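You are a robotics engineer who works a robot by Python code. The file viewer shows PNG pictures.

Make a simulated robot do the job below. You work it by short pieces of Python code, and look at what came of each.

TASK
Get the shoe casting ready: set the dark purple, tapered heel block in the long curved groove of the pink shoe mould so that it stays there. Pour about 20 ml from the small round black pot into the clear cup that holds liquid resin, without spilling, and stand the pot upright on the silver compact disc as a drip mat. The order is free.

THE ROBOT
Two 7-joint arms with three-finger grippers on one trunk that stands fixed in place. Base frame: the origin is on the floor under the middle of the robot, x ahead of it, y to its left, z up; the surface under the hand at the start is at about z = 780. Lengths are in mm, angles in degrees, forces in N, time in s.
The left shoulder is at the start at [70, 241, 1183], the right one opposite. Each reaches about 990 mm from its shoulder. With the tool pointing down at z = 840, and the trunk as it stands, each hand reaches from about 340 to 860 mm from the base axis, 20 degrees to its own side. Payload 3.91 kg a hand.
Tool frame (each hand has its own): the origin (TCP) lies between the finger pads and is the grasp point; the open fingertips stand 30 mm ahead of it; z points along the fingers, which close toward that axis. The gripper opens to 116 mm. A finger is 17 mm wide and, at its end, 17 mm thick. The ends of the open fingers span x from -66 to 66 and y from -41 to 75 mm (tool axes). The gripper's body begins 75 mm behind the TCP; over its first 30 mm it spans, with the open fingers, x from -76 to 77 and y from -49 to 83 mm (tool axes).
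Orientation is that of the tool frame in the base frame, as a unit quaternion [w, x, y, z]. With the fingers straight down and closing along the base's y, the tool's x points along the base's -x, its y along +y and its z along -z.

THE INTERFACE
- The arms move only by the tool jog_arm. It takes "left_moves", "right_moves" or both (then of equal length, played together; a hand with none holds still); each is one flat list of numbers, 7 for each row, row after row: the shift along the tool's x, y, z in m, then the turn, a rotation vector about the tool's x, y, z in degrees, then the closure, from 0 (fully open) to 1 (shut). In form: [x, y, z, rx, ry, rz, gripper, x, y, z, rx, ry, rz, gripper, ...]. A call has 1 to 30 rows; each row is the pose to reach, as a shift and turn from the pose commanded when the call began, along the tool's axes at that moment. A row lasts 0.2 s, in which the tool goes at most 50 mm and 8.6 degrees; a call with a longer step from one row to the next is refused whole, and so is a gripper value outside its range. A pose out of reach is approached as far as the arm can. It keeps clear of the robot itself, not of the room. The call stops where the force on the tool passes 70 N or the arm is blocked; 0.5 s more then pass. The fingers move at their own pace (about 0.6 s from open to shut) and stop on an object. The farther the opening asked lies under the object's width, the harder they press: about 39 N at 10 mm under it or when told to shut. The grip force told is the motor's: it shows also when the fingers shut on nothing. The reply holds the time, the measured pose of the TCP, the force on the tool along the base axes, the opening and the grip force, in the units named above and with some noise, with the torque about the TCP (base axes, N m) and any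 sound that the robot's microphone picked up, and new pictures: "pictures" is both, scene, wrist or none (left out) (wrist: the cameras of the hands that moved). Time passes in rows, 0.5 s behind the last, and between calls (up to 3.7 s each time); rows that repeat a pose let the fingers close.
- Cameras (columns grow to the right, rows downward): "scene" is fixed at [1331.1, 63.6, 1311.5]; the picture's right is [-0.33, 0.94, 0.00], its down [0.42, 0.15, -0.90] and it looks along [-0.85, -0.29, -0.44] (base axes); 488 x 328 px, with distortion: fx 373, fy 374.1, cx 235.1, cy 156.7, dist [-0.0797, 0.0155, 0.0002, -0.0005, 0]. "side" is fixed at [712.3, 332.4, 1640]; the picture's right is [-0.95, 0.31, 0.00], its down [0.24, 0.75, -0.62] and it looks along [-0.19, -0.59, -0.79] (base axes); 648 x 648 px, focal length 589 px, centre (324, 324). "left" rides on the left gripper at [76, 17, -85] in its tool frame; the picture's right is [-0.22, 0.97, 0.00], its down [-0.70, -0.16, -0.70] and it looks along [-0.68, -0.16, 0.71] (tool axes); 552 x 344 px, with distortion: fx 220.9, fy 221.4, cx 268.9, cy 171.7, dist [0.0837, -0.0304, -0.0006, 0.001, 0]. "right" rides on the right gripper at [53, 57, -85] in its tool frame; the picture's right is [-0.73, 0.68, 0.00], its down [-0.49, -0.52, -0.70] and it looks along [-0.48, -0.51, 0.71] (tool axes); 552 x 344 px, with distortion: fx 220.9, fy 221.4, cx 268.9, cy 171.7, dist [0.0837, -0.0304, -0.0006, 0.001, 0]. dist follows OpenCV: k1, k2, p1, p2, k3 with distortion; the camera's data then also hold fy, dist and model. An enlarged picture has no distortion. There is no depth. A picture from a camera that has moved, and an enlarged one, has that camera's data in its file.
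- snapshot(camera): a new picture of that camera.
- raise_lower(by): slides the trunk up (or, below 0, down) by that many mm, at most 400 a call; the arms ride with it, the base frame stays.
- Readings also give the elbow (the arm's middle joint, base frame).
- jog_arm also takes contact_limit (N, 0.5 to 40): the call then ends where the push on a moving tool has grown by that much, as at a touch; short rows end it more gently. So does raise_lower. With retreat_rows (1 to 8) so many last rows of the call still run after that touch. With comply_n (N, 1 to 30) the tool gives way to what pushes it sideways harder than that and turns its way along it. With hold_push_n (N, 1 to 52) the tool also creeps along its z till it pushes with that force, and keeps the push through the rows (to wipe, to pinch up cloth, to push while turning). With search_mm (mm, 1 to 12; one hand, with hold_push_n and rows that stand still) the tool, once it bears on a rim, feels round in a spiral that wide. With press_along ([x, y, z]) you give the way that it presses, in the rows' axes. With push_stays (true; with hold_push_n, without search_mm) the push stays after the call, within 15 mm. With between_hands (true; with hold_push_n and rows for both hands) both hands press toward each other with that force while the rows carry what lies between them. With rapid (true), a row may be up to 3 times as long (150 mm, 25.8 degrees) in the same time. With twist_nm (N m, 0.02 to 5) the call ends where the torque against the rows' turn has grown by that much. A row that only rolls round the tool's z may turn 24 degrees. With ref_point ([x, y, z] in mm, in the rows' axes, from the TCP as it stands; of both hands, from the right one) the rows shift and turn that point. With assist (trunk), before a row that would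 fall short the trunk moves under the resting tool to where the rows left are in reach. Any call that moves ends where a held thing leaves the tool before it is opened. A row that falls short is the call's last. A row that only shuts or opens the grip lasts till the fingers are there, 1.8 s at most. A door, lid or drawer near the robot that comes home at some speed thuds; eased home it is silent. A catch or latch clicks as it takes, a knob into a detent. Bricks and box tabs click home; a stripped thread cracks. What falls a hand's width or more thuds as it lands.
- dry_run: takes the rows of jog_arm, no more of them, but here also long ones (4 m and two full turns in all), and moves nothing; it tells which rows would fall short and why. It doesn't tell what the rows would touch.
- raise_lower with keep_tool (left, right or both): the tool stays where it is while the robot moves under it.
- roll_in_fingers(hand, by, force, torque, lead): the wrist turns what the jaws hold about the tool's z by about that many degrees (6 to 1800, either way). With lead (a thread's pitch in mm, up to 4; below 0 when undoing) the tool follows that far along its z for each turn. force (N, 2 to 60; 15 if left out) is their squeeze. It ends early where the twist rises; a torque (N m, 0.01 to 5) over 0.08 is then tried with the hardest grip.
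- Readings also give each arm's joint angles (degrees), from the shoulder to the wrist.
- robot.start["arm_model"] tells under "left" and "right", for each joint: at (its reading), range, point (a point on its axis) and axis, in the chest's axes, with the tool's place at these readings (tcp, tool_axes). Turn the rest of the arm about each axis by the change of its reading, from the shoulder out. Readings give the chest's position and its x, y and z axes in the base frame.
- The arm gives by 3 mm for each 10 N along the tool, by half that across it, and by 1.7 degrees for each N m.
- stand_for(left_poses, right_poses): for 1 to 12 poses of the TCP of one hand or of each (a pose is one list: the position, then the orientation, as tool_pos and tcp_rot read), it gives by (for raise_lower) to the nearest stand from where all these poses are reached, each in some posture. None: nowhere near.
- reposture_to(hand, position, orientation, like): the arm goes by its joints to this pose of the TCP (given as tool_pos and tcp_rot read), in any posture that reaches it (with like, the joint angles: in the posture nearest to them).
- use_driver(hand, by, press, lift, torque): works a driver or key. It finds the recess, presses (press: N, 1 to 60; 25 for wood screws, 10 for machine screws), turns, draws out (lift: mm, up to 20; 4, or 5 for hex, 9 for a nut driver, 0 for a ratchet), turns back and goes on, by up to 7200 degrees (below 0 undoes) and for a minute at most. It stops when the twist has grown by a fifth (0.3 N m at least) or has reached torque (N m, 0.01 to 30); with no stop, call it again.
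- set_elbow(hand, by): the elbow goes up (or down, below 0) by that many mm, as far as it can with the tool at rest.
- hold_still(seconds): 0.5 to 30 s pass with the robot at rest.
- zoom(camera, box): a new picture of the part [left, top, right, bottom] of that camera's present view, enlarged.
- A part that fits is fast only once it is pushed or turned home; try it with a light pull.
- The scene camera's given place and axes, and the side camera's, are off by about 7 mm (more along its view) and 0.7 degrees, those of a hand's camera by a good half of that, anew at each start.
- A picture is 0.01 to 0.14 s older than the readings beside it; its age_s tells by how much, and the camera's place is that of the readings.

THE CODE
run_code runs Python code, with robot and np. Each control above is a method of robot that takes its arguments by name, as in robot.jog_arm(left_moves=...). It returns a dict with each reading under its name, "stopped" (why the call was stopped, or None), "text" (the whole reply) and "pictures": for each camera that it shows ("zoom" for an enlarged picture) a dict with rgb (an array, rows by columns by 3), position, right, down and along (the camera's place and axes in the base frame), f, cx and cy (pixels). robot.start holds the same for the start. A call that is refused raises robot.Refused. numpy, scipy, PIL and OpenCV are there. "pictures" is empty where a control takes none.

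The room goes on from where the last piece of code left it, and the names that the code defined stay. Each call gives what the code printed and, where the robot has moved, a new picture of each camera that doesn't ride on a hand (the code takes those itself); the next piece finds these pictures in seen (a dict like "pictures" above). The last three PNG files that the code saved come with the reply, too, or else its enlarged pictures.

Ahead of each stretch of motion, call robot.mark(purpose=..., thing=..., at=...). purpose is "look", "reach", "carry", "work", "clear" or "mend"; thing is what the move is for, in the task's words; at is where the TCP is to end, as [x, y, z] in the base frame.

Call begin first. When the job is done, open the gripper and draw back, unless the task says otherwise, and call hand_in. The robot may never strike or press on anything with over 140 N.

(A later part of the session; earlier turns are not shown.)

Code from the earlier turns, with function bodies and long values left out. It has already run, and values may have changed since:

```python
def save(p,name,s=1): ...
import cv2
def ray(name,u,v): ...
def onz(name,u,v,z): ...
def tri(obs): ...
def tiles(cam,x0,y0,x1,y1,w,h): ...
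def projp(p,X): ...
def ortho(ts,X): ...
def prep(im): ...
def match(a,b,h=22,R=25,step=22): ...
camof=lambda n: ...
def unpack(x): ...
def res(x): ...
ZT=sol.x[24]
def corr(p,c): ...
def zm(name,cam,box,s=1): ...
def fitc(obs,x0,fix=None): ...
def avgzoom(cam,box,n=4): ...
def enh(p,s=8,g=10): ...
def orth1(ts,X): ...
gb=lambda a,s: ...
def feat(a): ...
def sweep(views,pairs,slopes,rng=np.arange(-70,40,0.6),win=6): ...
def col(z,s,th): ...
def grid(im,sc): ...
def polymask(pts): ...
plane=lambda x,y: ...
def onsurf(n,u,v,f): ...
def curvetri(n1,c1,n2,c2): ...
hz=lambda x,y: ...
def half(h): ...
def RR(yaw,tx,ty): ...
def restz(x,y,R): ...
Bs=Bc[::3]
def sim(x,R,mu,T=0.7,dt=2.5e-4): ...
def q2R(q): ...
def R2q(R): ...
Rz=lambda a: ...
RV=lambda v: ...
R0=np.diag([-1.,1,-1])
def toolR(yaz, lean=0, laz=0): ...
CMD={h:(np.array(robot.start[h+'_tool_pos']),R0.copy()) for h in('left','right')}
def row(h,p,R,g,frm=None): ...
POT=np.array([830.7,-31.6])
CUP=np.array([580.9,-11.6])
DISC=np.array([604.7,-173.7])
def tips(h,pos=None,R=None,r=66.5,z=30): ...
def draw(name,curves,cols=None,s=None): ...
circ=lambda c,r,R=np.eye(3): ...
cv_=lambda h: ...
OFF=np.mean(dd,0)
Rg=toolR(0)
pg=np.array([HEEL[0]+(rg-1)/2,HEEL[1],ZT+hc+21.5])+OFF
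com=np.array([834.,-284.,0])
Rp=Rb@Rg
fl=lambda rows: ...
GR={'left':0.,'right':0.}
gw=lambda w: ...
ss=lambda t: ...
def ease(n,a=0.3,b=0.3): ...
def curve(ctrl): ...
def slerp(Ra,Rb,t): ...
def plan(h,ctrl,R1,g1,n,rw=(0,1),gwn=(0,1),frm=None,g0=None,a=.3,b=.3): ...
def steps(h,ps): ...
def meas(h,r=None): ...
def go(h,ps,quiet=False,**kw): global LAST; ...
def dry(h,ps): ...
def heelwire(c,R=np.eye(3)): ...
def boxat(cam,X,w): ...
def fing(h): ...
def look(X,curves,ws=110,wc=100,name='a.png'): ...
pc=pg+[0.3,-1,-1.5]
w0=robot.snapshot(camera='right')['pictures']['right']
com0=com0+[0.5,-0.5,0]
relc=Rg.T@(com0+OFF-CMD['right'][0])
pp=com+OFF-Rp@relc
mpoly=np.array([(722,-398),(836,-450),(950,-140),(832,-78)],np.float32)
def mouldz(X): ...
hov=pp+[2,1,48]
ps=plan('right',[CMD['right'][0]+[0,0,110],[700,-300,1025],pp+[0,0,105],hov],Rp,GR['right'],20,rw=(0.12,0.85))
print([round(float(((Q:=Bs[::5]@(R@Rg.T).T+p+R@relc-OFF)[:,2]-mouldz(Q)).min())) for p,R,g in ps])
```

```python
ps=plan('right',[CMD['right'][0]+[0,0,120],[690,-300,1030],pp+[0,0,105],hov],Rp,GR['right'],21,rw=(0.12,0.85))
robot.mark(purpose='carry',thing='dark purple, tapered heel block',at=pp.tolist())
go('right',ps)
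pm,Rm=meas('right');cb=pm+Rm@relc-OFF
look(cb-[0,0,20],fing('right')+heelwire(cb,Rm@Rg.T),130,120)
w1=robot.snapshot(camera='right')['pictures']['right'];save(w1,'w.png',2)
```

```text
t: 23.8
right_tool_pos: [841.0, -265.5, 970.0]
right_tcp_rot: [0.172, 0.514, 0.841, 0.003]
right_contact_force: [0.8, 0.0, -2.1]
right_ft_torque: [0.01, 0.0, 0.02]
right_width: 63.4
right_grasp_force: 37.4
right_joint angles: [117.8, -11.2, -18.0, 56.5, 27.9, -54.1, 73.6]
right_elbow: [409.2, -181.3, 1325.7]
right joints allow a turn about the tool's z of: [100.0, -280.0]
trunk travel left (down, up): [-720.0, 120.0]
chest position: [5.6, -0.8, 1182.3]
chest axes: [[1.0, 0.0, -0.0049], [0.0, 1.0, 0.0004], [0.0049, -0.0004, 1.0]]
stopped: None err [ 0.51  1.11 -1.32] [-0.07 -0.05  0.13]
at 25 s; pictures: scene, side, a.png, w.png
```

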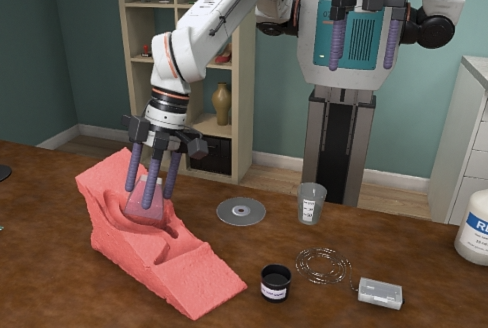

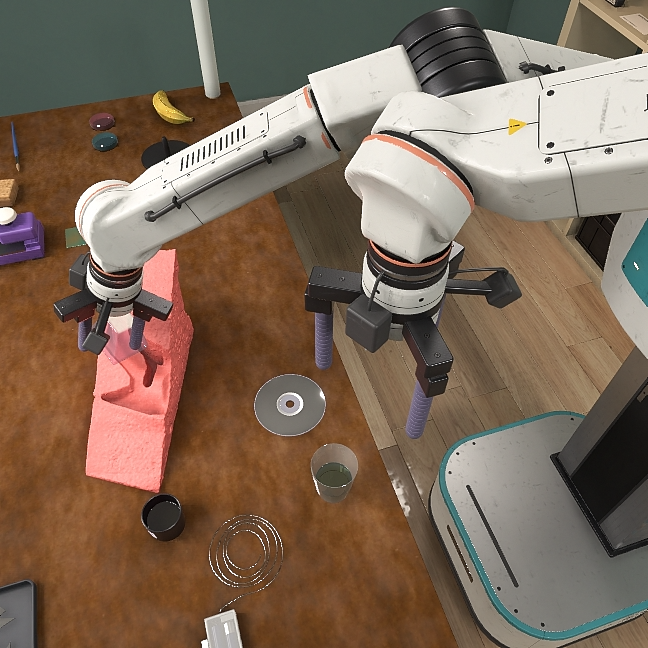

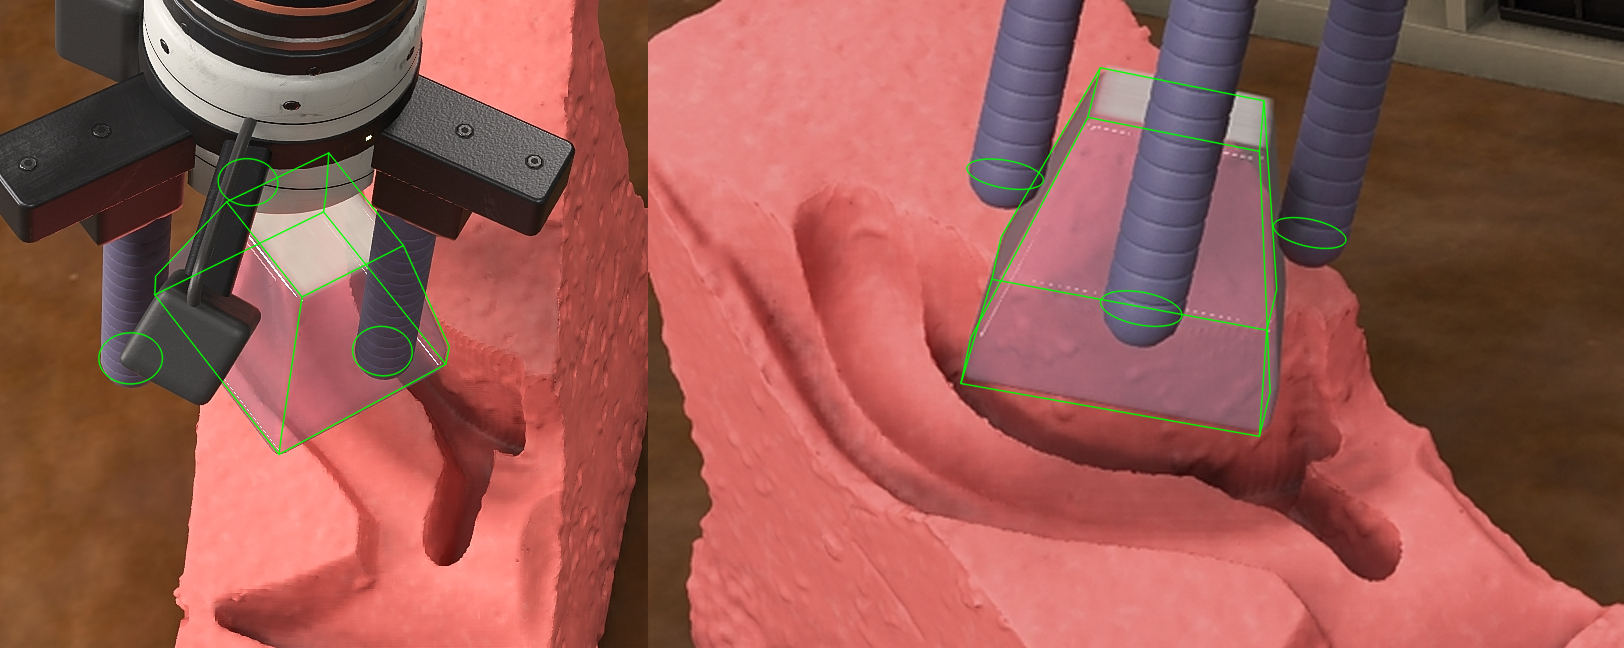

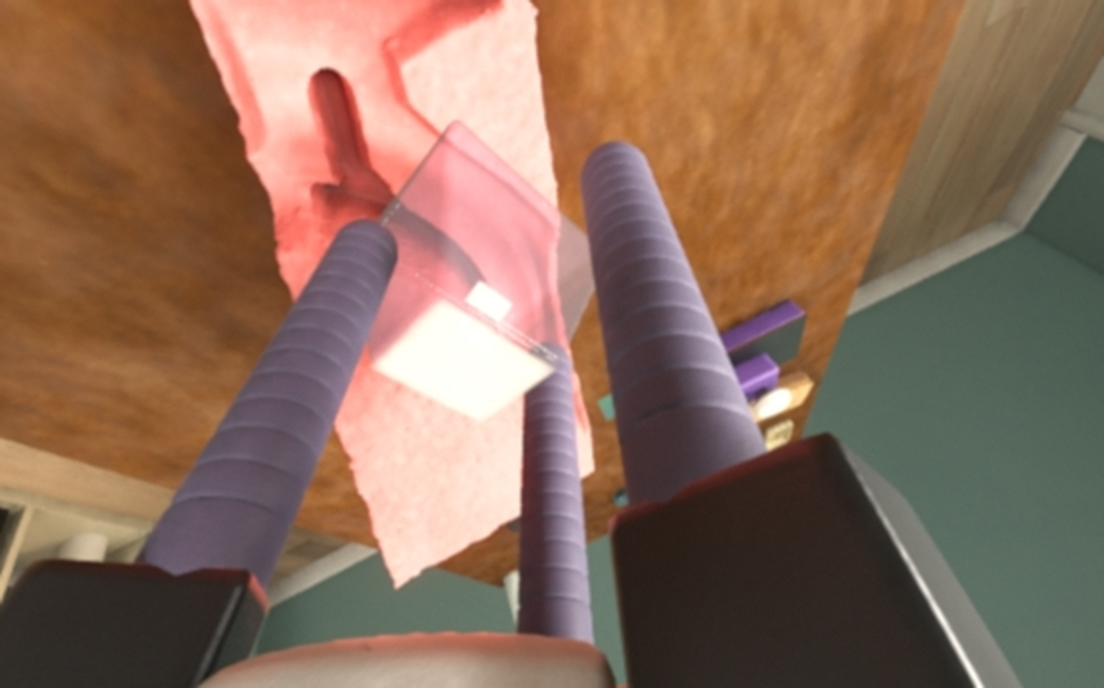

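```python
tgt=pp+[0.3,-0.5,-5]
ps=plan('right',[pp+[0.7,0,20],tgt],Rp,GR['right'],18,a=0.1,b=0.6)
go('right',ps,contact_limit=3)
pm,Rm=meas('right');cb=pm+Rm@relc-OFF;print(cb,restz(cb[0],cb[1],Rm@Rg.T))
look(cb,fing('right')+heelwire(cb,Rm@Rg.T),130,110)
zm('l_x','left',[115,145,225,214],2)
w1=robot.snapshot(camera='right')['pictures']['right'];save(w1,'w.png',2)
```

```text
t: 30.9
right_tool_pos: [838.6, -267.5, 922.4]
right_tcp_rot: [0.173, 0.514, 0.84, 0.003]
right_contact_force: [2.6, -0.3, 0.9]
right_ft_torque: [-0.03, -0.14, 0.05]
right_width: 63.4
right_grasp_force: 37.6
right_joint angles: [114.2, -11.2, -18.1, 57.1, 26.9, -48.9, 72.2]
right_elbow: [416.2, -179.1, 1302.2]
right joints allow a turn about the tool's z of: [110.0, -280.0]
trunk travel left (down, up): [-719.0, 121.0]
chest position: [5.5, -0.6, 1182.3]
chest axes: [[1.0, 0.0, -0.0048], [0.0, 1.0, 0.0003], [0.0048, -0.0003, 1.0]]
stopped in row 15 (right hand): the force on the tool changed by as much as was asked; the commanded pose now lies on the row's line, as far along as the tool got
stopped: stopped in row 15 (right hand): the force on the tool changed by as much as was asked; the commanded pose now lies on the row's line, as far along as the tool got err [-0.19  0.61  4.08] [-0.13 -0.17  0.07]
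[ 834.23 -283.97  886.56] 887.1375429949958
at 33 s; pictures: scene, side, a.png, l_x.png, w.png
```

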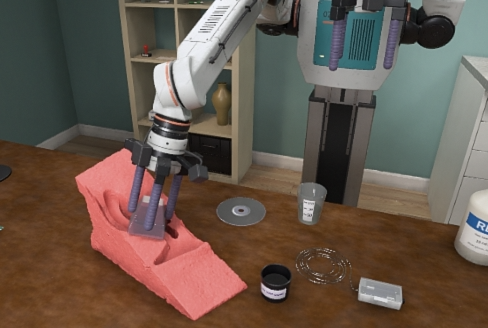

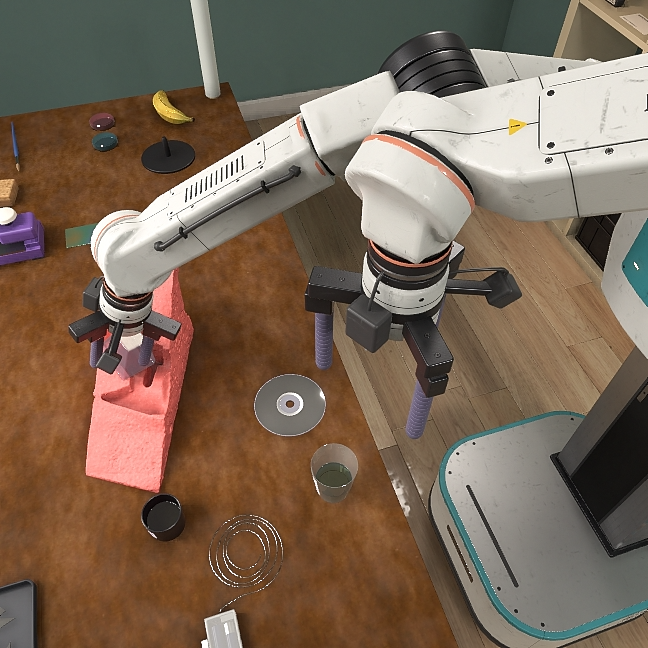

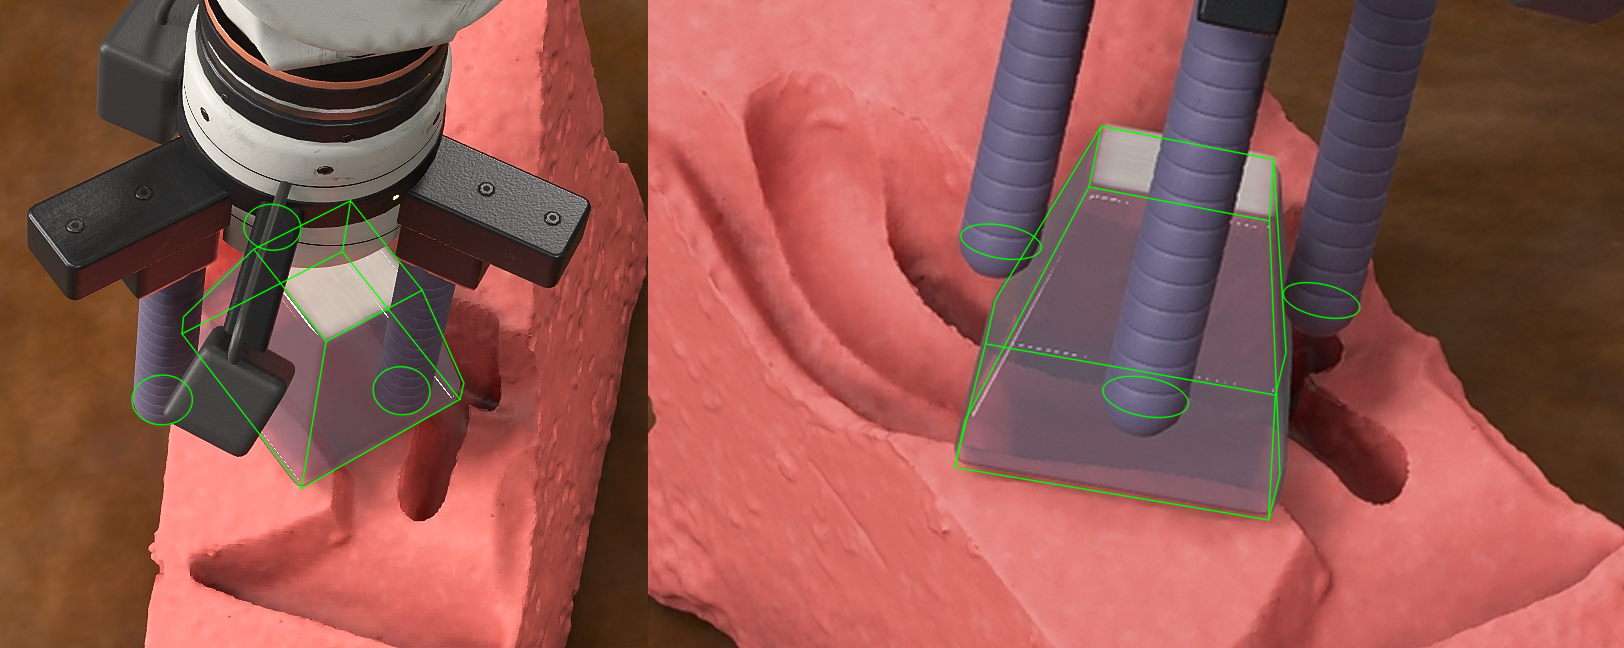

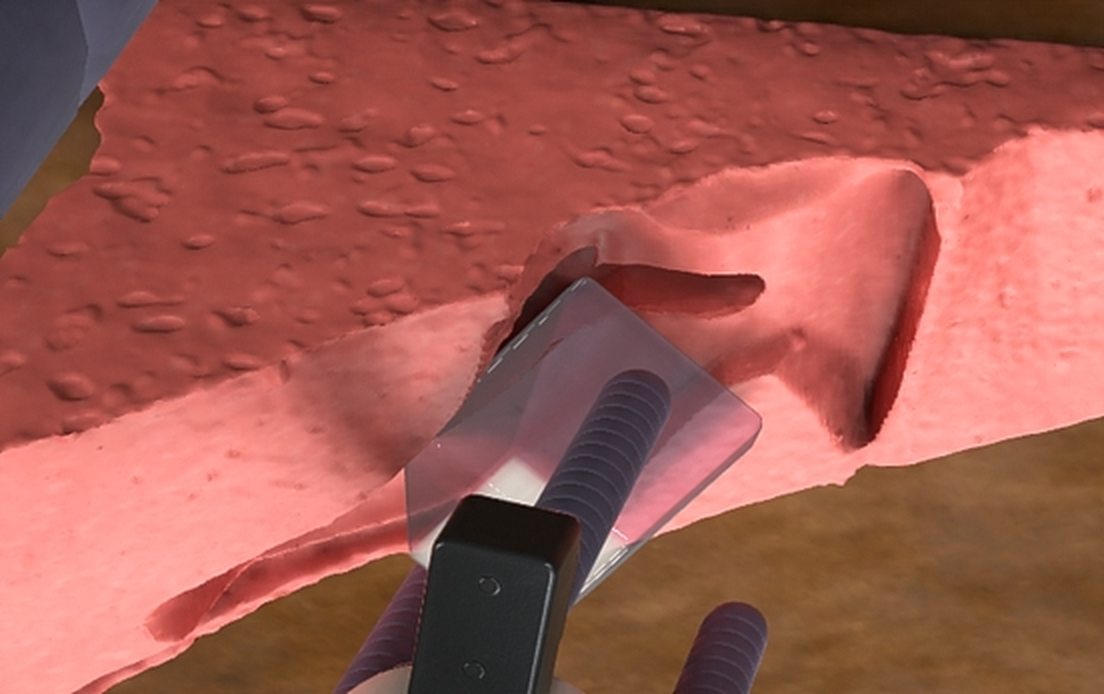

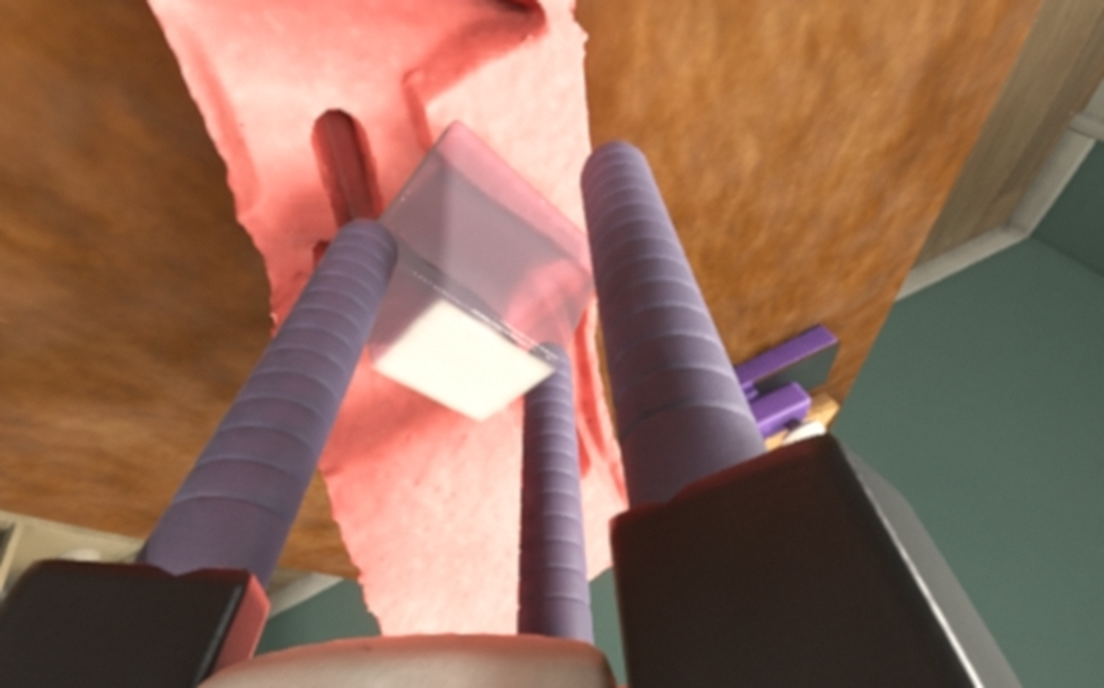

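```python
p,R=CMD['right']
RHOME=np.array([640.,-420,1150])
robot.mark(purpose='clear',thing='dark purple, tapered heel block',at=RHOME.tolist())
go('right',[(p,R,gw(w)) for w in(60,66,72,78)])
look(cb,fing('right')+heelwire(cb,Rm@Rg.T),130,110)
zm('l_x','left',[115,145,225,214],2)
w1=robot.snapshot(camera='right')['pictures']['right'];save(w1,'w.png',2)
```

```text
t: 34.6
right_tool_pos: [838.3, -267.5, 922.6]
right_tcp_rot: [0.172, 0.516, 0.839, 0.003]
right_contact_force: [-0.3, 0.3, -0.5]
right_mean force: [0.53, 0.05, 0.04]
right_ft_torque: [0.01, -0.03, -0.02]
right_width: 77.4
right_grasp_force: 0.1
right_joint angles: [114.1, -11.0, -18.1, 56.8, 27.1, -49.5, 72.6]
right_elbow: [414.5, -179.4, 1304.7]
right joints allow a turn about the tool's z of: [110.0, -280.0]
trunk travel left (down, up): [-719.0, 121.0]
chest position: [5.2, -0.6, 1182.3]
chest axes: [[1.0, 0.0, -0.0046], [0.0, 1.0, 0.0003], [0.0046, -0.0003, 1.0]]
stopped: None err [-0.3  0.   0.2] [ 0.1   0.08 -0.25]
at 35 s; pictures: scene, side, a.png, l_x.png, w.png
```

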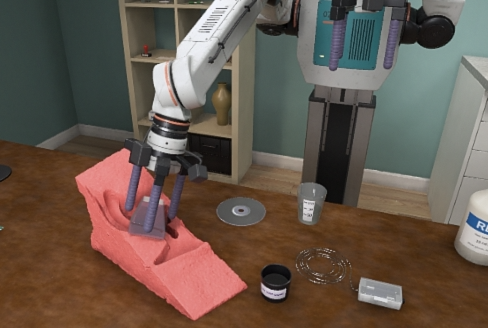

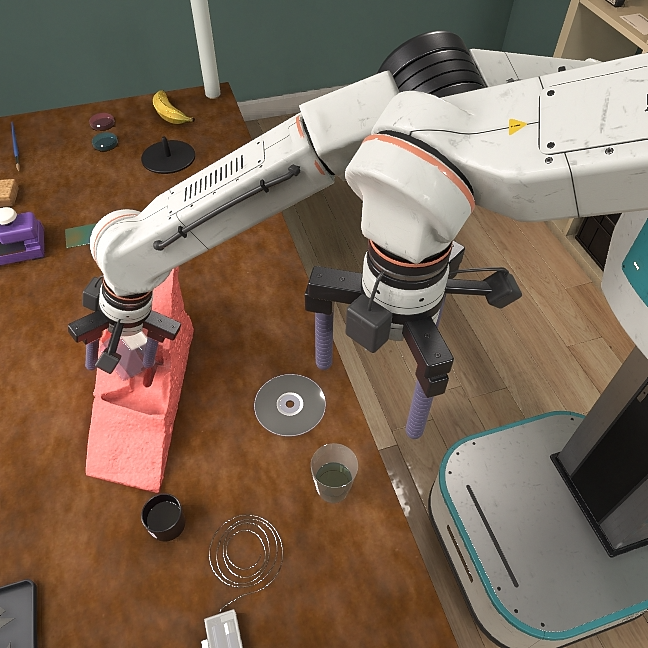

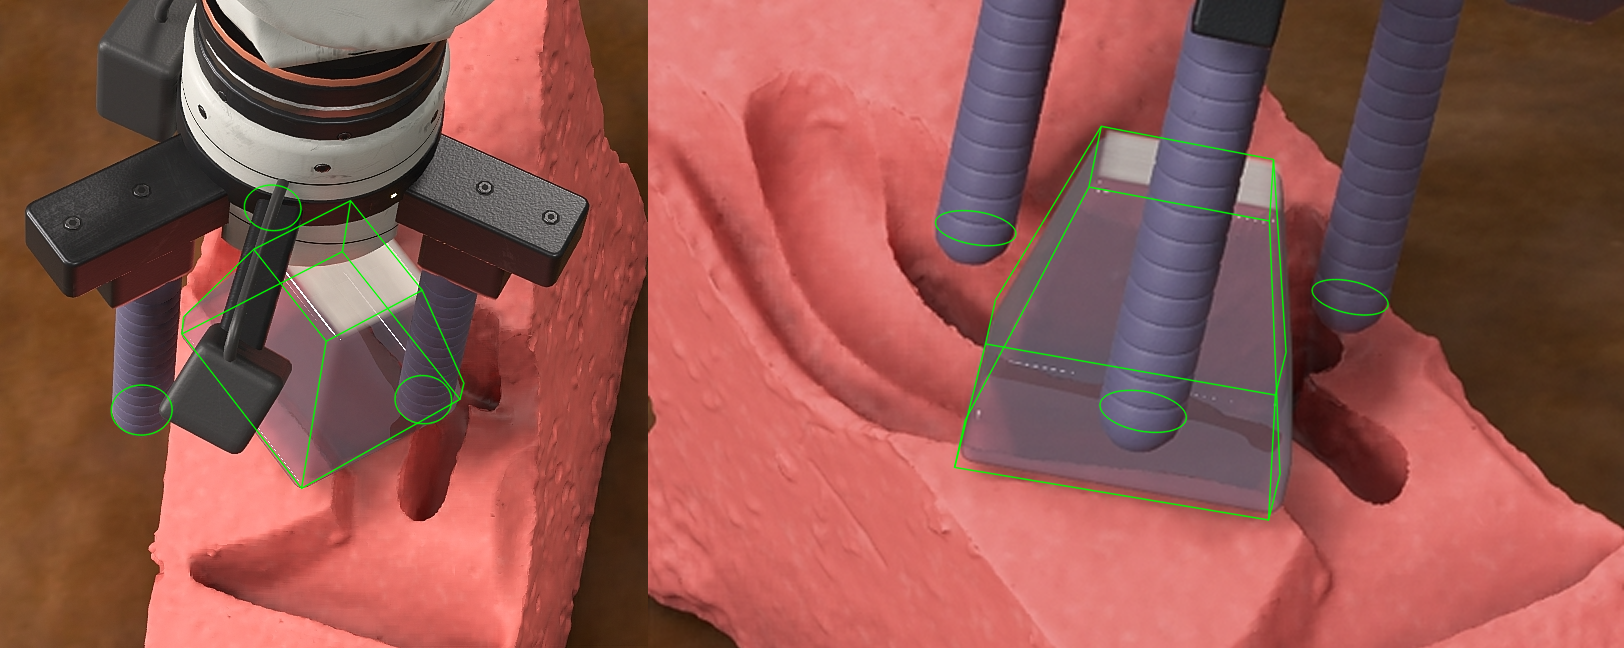

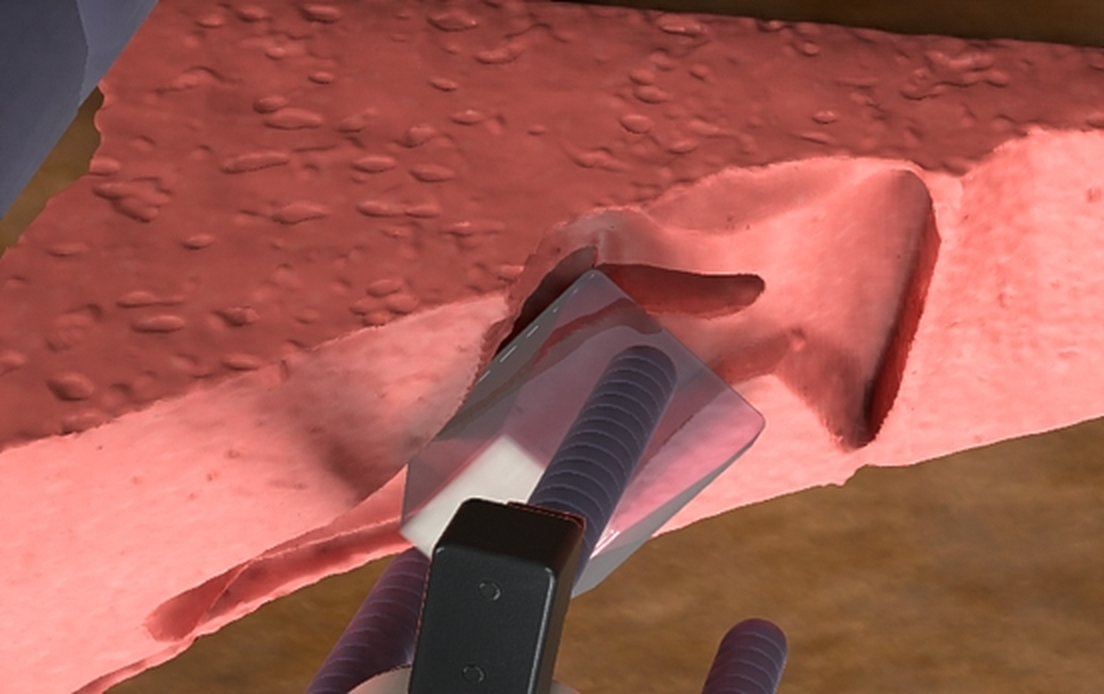

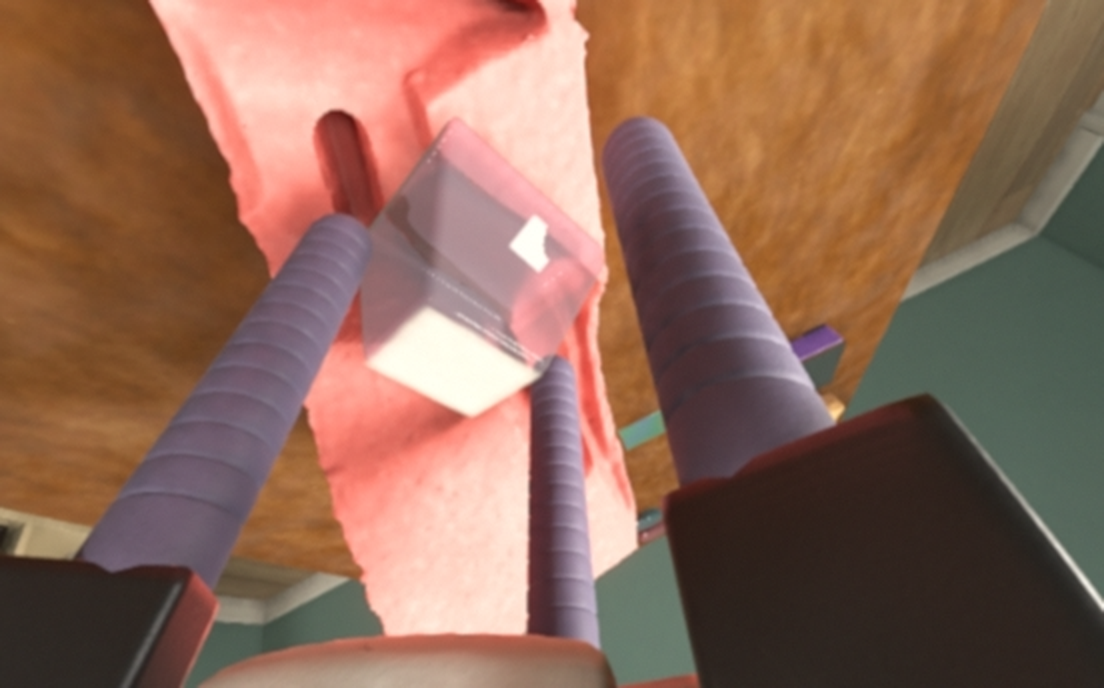

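```python
lam,az=11.5,15
Rq=toolR(az,lam,az);e=np.array([np.cos(np.radians(az)),np.sin(np.radians(az)),0])
pq=np.array([*POT,ZT+43])+OFF
potb0=np.array([*POT,ZT])+OFF
def vol(theta,tb=2.5):
    h=np.arange(tb+.125,45,.25);r=23.7+2.2*h/45;t=np.radians(theta)
    x0=25.9-(45-h)/np.tan(t);c=np.clip(x0/r,-1,1);return (r*r*(np.arccos(c)-c*np.sqrt(1-c*c))).sum()*.25/1000
h=np.arange(2.5,22.9,.1);print('V0',(np.pi*(23.7+2.2*h/45)**2).sum()*.1/1000,[(t,round(vol(t),1)) for t in range(36,68,2)])
def tiltR(theta,uaz): return RV(np.array([-np.sin(np.radians(uaz)),np.cos(np.radians(uaz)),0])*theta)
UAZ=235
def pourpose(theta,back=32,up=6,relp=None,relR=None,uaz=None):
    uaz=UAZ if uaz is None else uaz
    u=np.array([np.cos(np.radians(uaz)),np.sin(np.radians(uaz)),0]);T=tiltR(theta,uaz)
    corner=np.array([*CUP,859.4+up])+OFF-back*u;base=corner-T@(25.8*u);Rw=T@Rz(uaz-(az+180))
    return base+Rw@RELP,Rw@RELR
RELP=pq-potb0;RELR=Rq
p,R=CMD['right']
psA=plan('right',[p-R[:,2]*85,[815,-150,985],pq-Rq[:,2]*115,pq],Rq,gw(76),21,rw=(0.15,0.75))
for q,Rr,g in psA:
    T=tips('right',q-OFF,Rr,47,21.5);Bw=Bs@(Rp@Rg.T).T+cb+[-2,0,-1]
    print(q, 'to block %.0f'%(np.linalg.norm(T[:,None]-Bw[None],axis=2).min()-8.5),'tip z',T[:,2]-8.5)
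dry('right',psA)
Rd=Rz(15)@Rq;pd=np.array([*DISC,ZT+1.3])+OFF+Rz(15)@RELP
seq=[psA[5][:2],psA[10][:2],psA[15][:2],(pq,Rq),(pq+[-15,0,60],Rq),(np.array([720,0,930.]),Rz(20)@Rq),pourpose(20,45,20),pourpose(40),pourpose(65),pourpose(20,35,25),(np.array([600,-80,945.]),Rd),(pd+[0,0,100],Rd),(pd,Rd)]
print(robot.dry_run(right_moves=fl([row('right',a,b,.4) for a,b in seq]))['text'])
```

```text
V0 37.906395398140134 [(36, np.float64(44.9)), (38, np.float64(42.3)), (40, np.float64(39.5)), (42, np.float64(36.5)), (44, np.float64(33.6)), (46, np.float64(30.9)), (48, np.float64(28.2)), (50, np.float64(25.7)), (52, np.float64(23.3)), (54, np.float64(21.1)), (56, np.float64(18.9)), (58, np.float64(16.9)), (60, np.float64(15.1)), (62, np.float64(13.3)), (64, np.float64(11.6)), (66, np.float64(10.1))]
[ 837.99 -267.13  924.36] to block 6 tip z [903.96 902.77 879.35]
[ 836.15 -265.93  930.22] to block 8 tip z [909.82 908.63 885.22]
[ 833.1  -263.55  939.91] to block 11 tip z [919.51 918.32 894.9 ]
[ 828.87 -259.28  953.22] to block 14 tip z [932.81 931.63 908.21]
[ 823.61 -251.56  969.48] to block 24 tip z [949.08 947.89 924.47]
[ 817.97 -237.03  986.13] to block 39 tip z [965.78 963.51 941.76]
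[ 814.5  -212.81  994.47] to block 51 tip z [974.18 970.28 951.13]
[ 814.41 -186.83  990.9 ] to block 51 tip z [970.65 965.16 948.64]
[ 814.15 -161.29  984.67] to block 57 tip z [964.44 957.42 943.54]
[ 813.37 -136.19  976.92] to block 72 tip z [956.68 948.18 936.96]
[ 812.15 -111.55  967.84] to block 91 tip z [947.58 937.66 929.11]
[810.62 -87.48 957.4 ] to block 113 tip z [937.09 925.8  919.94]
[810.65 -66.96 941.18] to block 132 tip z [920.8  908.21 905.04]
[812.69 -52.17 919.63] to block 145 tip z [899.17 885.33 884.85]
[816.05 -42.31 895.53] to block 153 tip z [875.05 860.99 860.99]
[819.64 -36.65 873.59] to block 159 tip z [853.11 839.05 839.05]
[822.87 -33.54 855.36] to block 164 tip z [834.88 820.82 820.82]
[825.53 -31.86 841.1 ] to block 168 tip z [820.61 806.56 806.56]
[827.48 -31.01 830.89] to block 172 tip z [810.4  796.35 796.35]
[828.68 -30.61 824.76] to block 174 tip z [804.27 790.22 790.22]
[829.08 -30.5  822.71] to block 174 tip z [802.23 788.17 788.17]
(np.float64(26.286801591055585), np.float64(2.2272413655717496)) every row is in reach
right hand would fall short: row 7, 8 (row 7: the arm would meet the other arm; short by 83.0 mm and 20.0 degrees; another posture of the arm reaches the last pose; with assist the robot looks for a place from which the rows are in reach)
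at 35 s; pictures: scene, side
```

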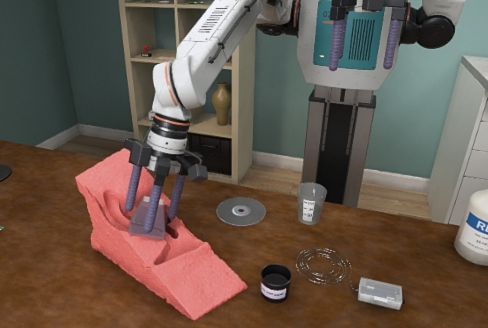

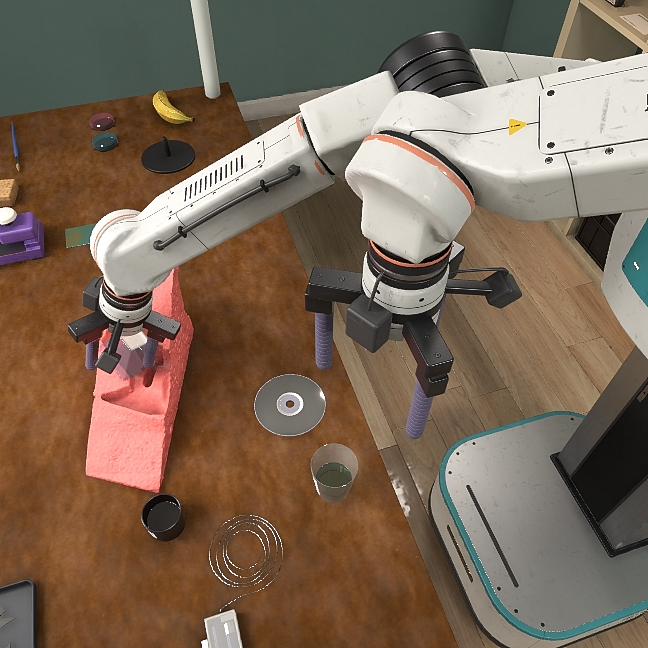

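```python
LP=np.array([480.,215,1172])
CMD['left']=(meas('left')[0],R0)
print(robot.dry_run(right_moves=fl([row('right',a,b,.4) for a,b in seq]),left_moves=fl([row('left',LP,R0,0)]*len(seq)))['text'])
```

```text
every row is in reach
at 35 s; pictures: scene, side
```

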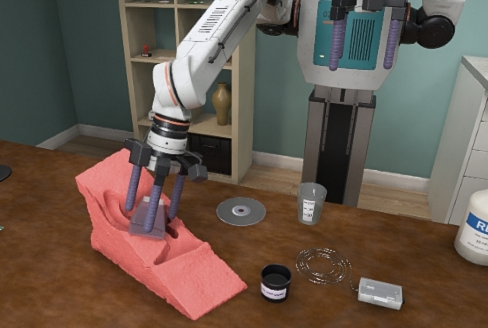

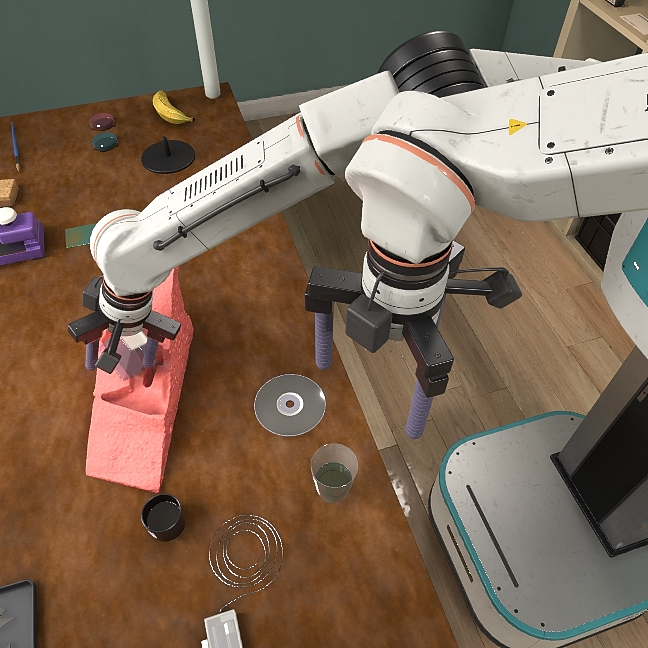

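```python
CB=[272,176,353,230]
cup0=avgzoom('scene',CB,3);pot0=avgzoom('side',[109,464,217,572],3)
p,R=CMD['right']
psA=plan('right',[p-R[:,2]*85,[815,-150,985],pq-Rq[:,2]*125,pq+[0,-.5,0]],Rq,gw(78),23,rw=(0.15,0.75),b=.4)
psL=plan('left',[LP],R0,0,14);psL+=[psL[-1]]*(len(psA)-len(psL))
robot.mark(purpose='reach',thing='small round black pot',at=pq.tolist())
r=go('right',psA,left_moves=fl([row('left',*q) for q in psL]));CMD['left']=(LP,R0);print(meas('left')[0])
def potwire(b,R=np.eye(3)): return [circ(b,25.8,R),circ(b+R[:,2]*44.8,28,R)]
look(potb0+[0,0,25],fing('right')+potwire(potb0-OFF),110,90)
look(cb,heelwire(cb,Rp@Rg.T)[:0],150,130,'b.png')
w1=robot.snapshot(camera='right')['pictures']['right'];save(w1,'w.png',2)
```

```text
t: 40.2
right_tool_pos: [829.5, -30.4, 822.5]
right_tcp_rot: [0.059, 0.606, 0.79, 0.078]
right_contact_force: [-0.7, -0.2, -0.1]
right_ft_torque: [-0.02, 0.0, 0.02]
right_width: 77.4
right_grasp_force: 0.0
right_joint angles: [95.2, -16.2, -1.5, 29.9, 20.5, -62.7, 106.4]
right_elbow: [427.0, -139.4, 1182.6]
right joints allow a turn about the tool's z of: [70.0, -290.0]
trunk travel left (down, up): [-719.0, 121.0]
chest position: [4.8, 0.1, 1181.0]
chest axes: [[1.0, 0.0, -0.0041], [0.0, 1.0, -0.001], [0.0041, 0.001, 1.0]]
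stopped: None err [ 0.42  0.6  -0.21] [0.   0.29 0.02]
[ 479.1  215.4 1172.7]
at 40 s; pictures: scene, side, a.png, b.png, w.png
```

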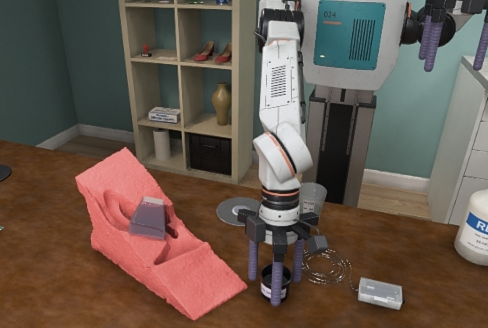

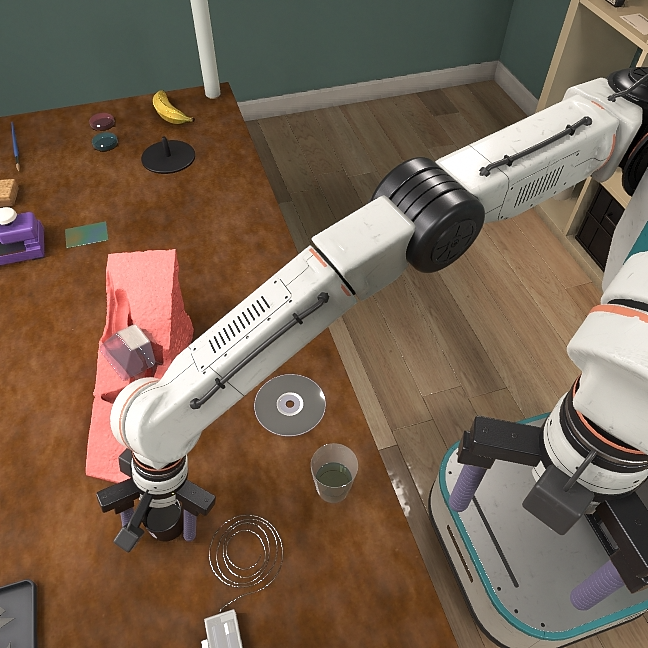

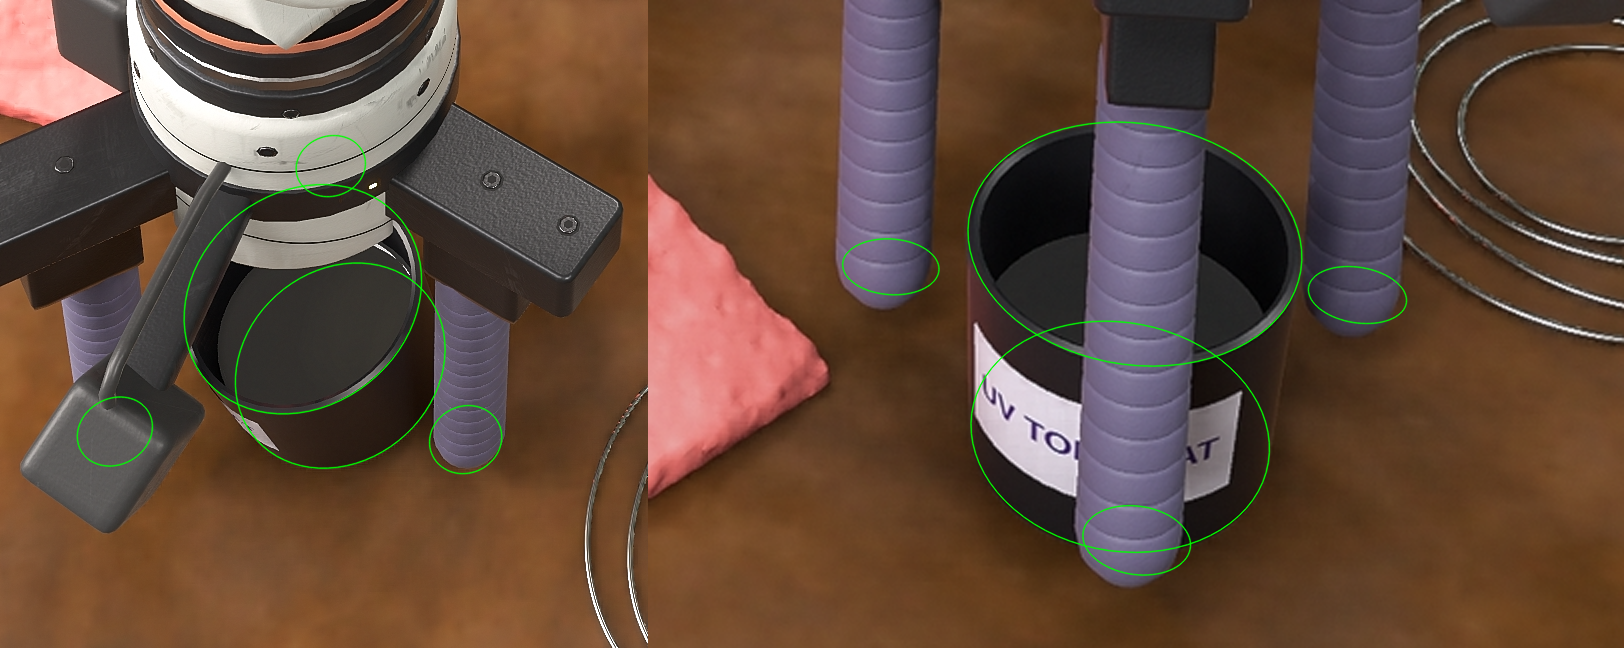

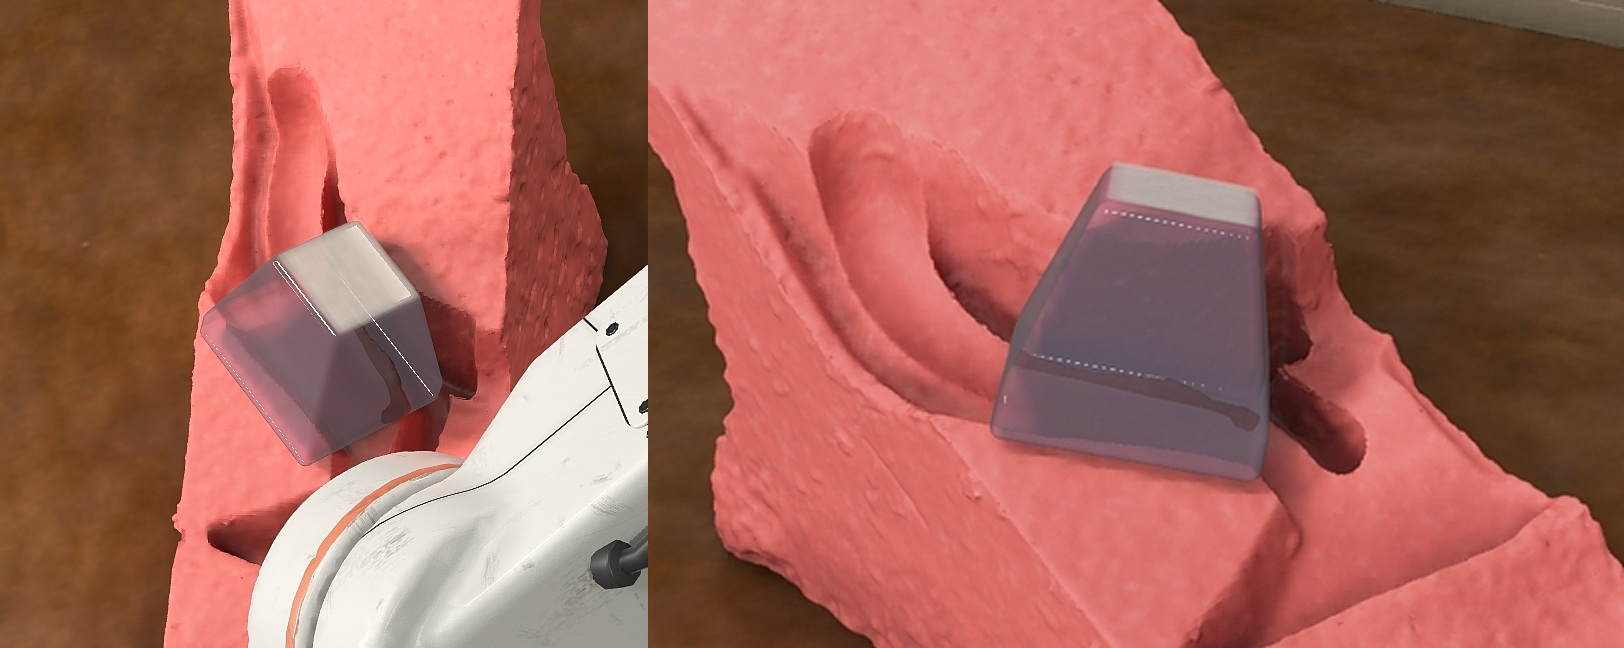

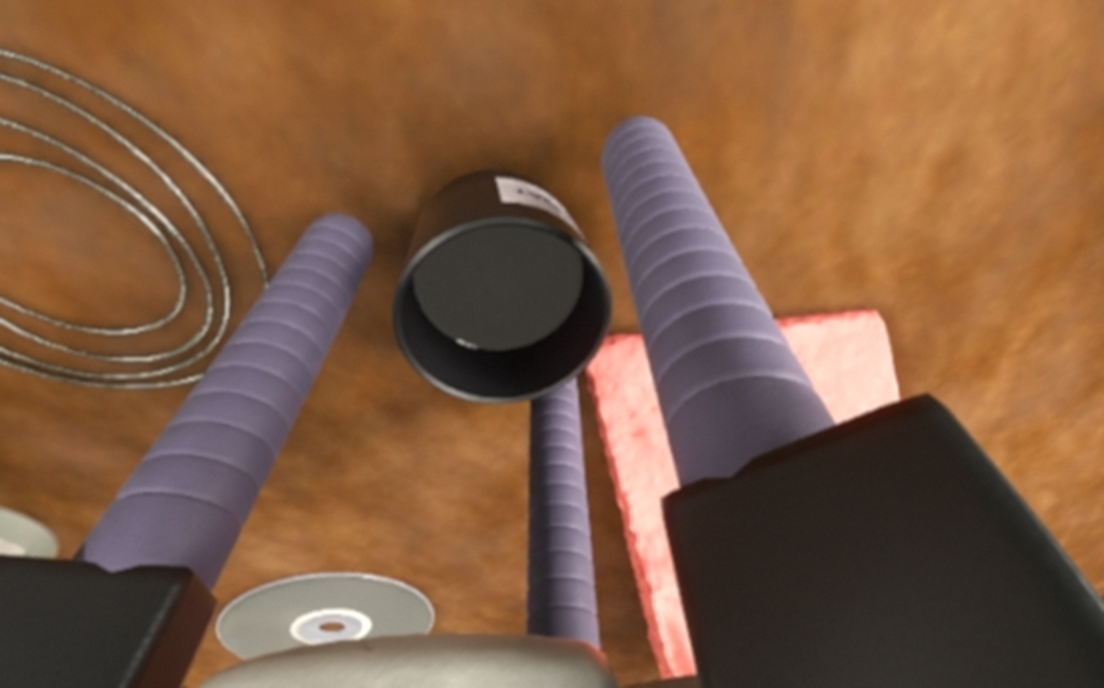

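```python
WB=[155,80,355,205]
heelA=avgzoom('scene',[105,185,195,245],1)
wz0=robot.zoom(camera='right',box=WB)['pictures']['zoom']
p=CMD['right'][0]+[0.5,0.7,0]
go('right',[(p,Rq,gw(w)) for w in(70,64,60,56,50.5)])
look(potb0+[0,0,25],fing('right')+potwire(potb0-OFF),110,90)
wz1=robot.zoom(camera='right',box=WB)['pictures']['zoom'];save(np.hstack([wz0['rgb'],wz1['rgb']]),'w.png',1.5)
```

```text
t: 42.0
right_tool_pos: [829.2, -30.5, 823.8]
right_tcp_rot: [0.06, 0.605, 0.79, 0.078]
right_contact_force: [0.1, -0.1, 0.7]
right_mean force: [0.17, -0.16, -0.08]
right_ft_torque: [-0.03, 0.03, -0.02]
right_width: 55.3
right_grasp_force: 16.4
right_joint angles: [95.3, -16.3, -1.6, 30.0, 20.5, -62.7, 106.5]
right_elbow: [425.1, -136.0, 1182.2]
right joints allow a turn about the tool's z of: [70.0, -290.0]
trunk travel left (down, up): [-719.0, 121.0]
chest position: [5.0, 0.2, 1181.0]
chest axes: [[1.0, 0.0, -0.0043], [0.0, 1.0, -0.0011], [0.0043, 0.0011, 1.0]]
stopped: None err [-0.38 -0.2   1.09] [-0.08  0.19  0.11]
at 42 s; pictures: scene, side, a.png, w.png
```

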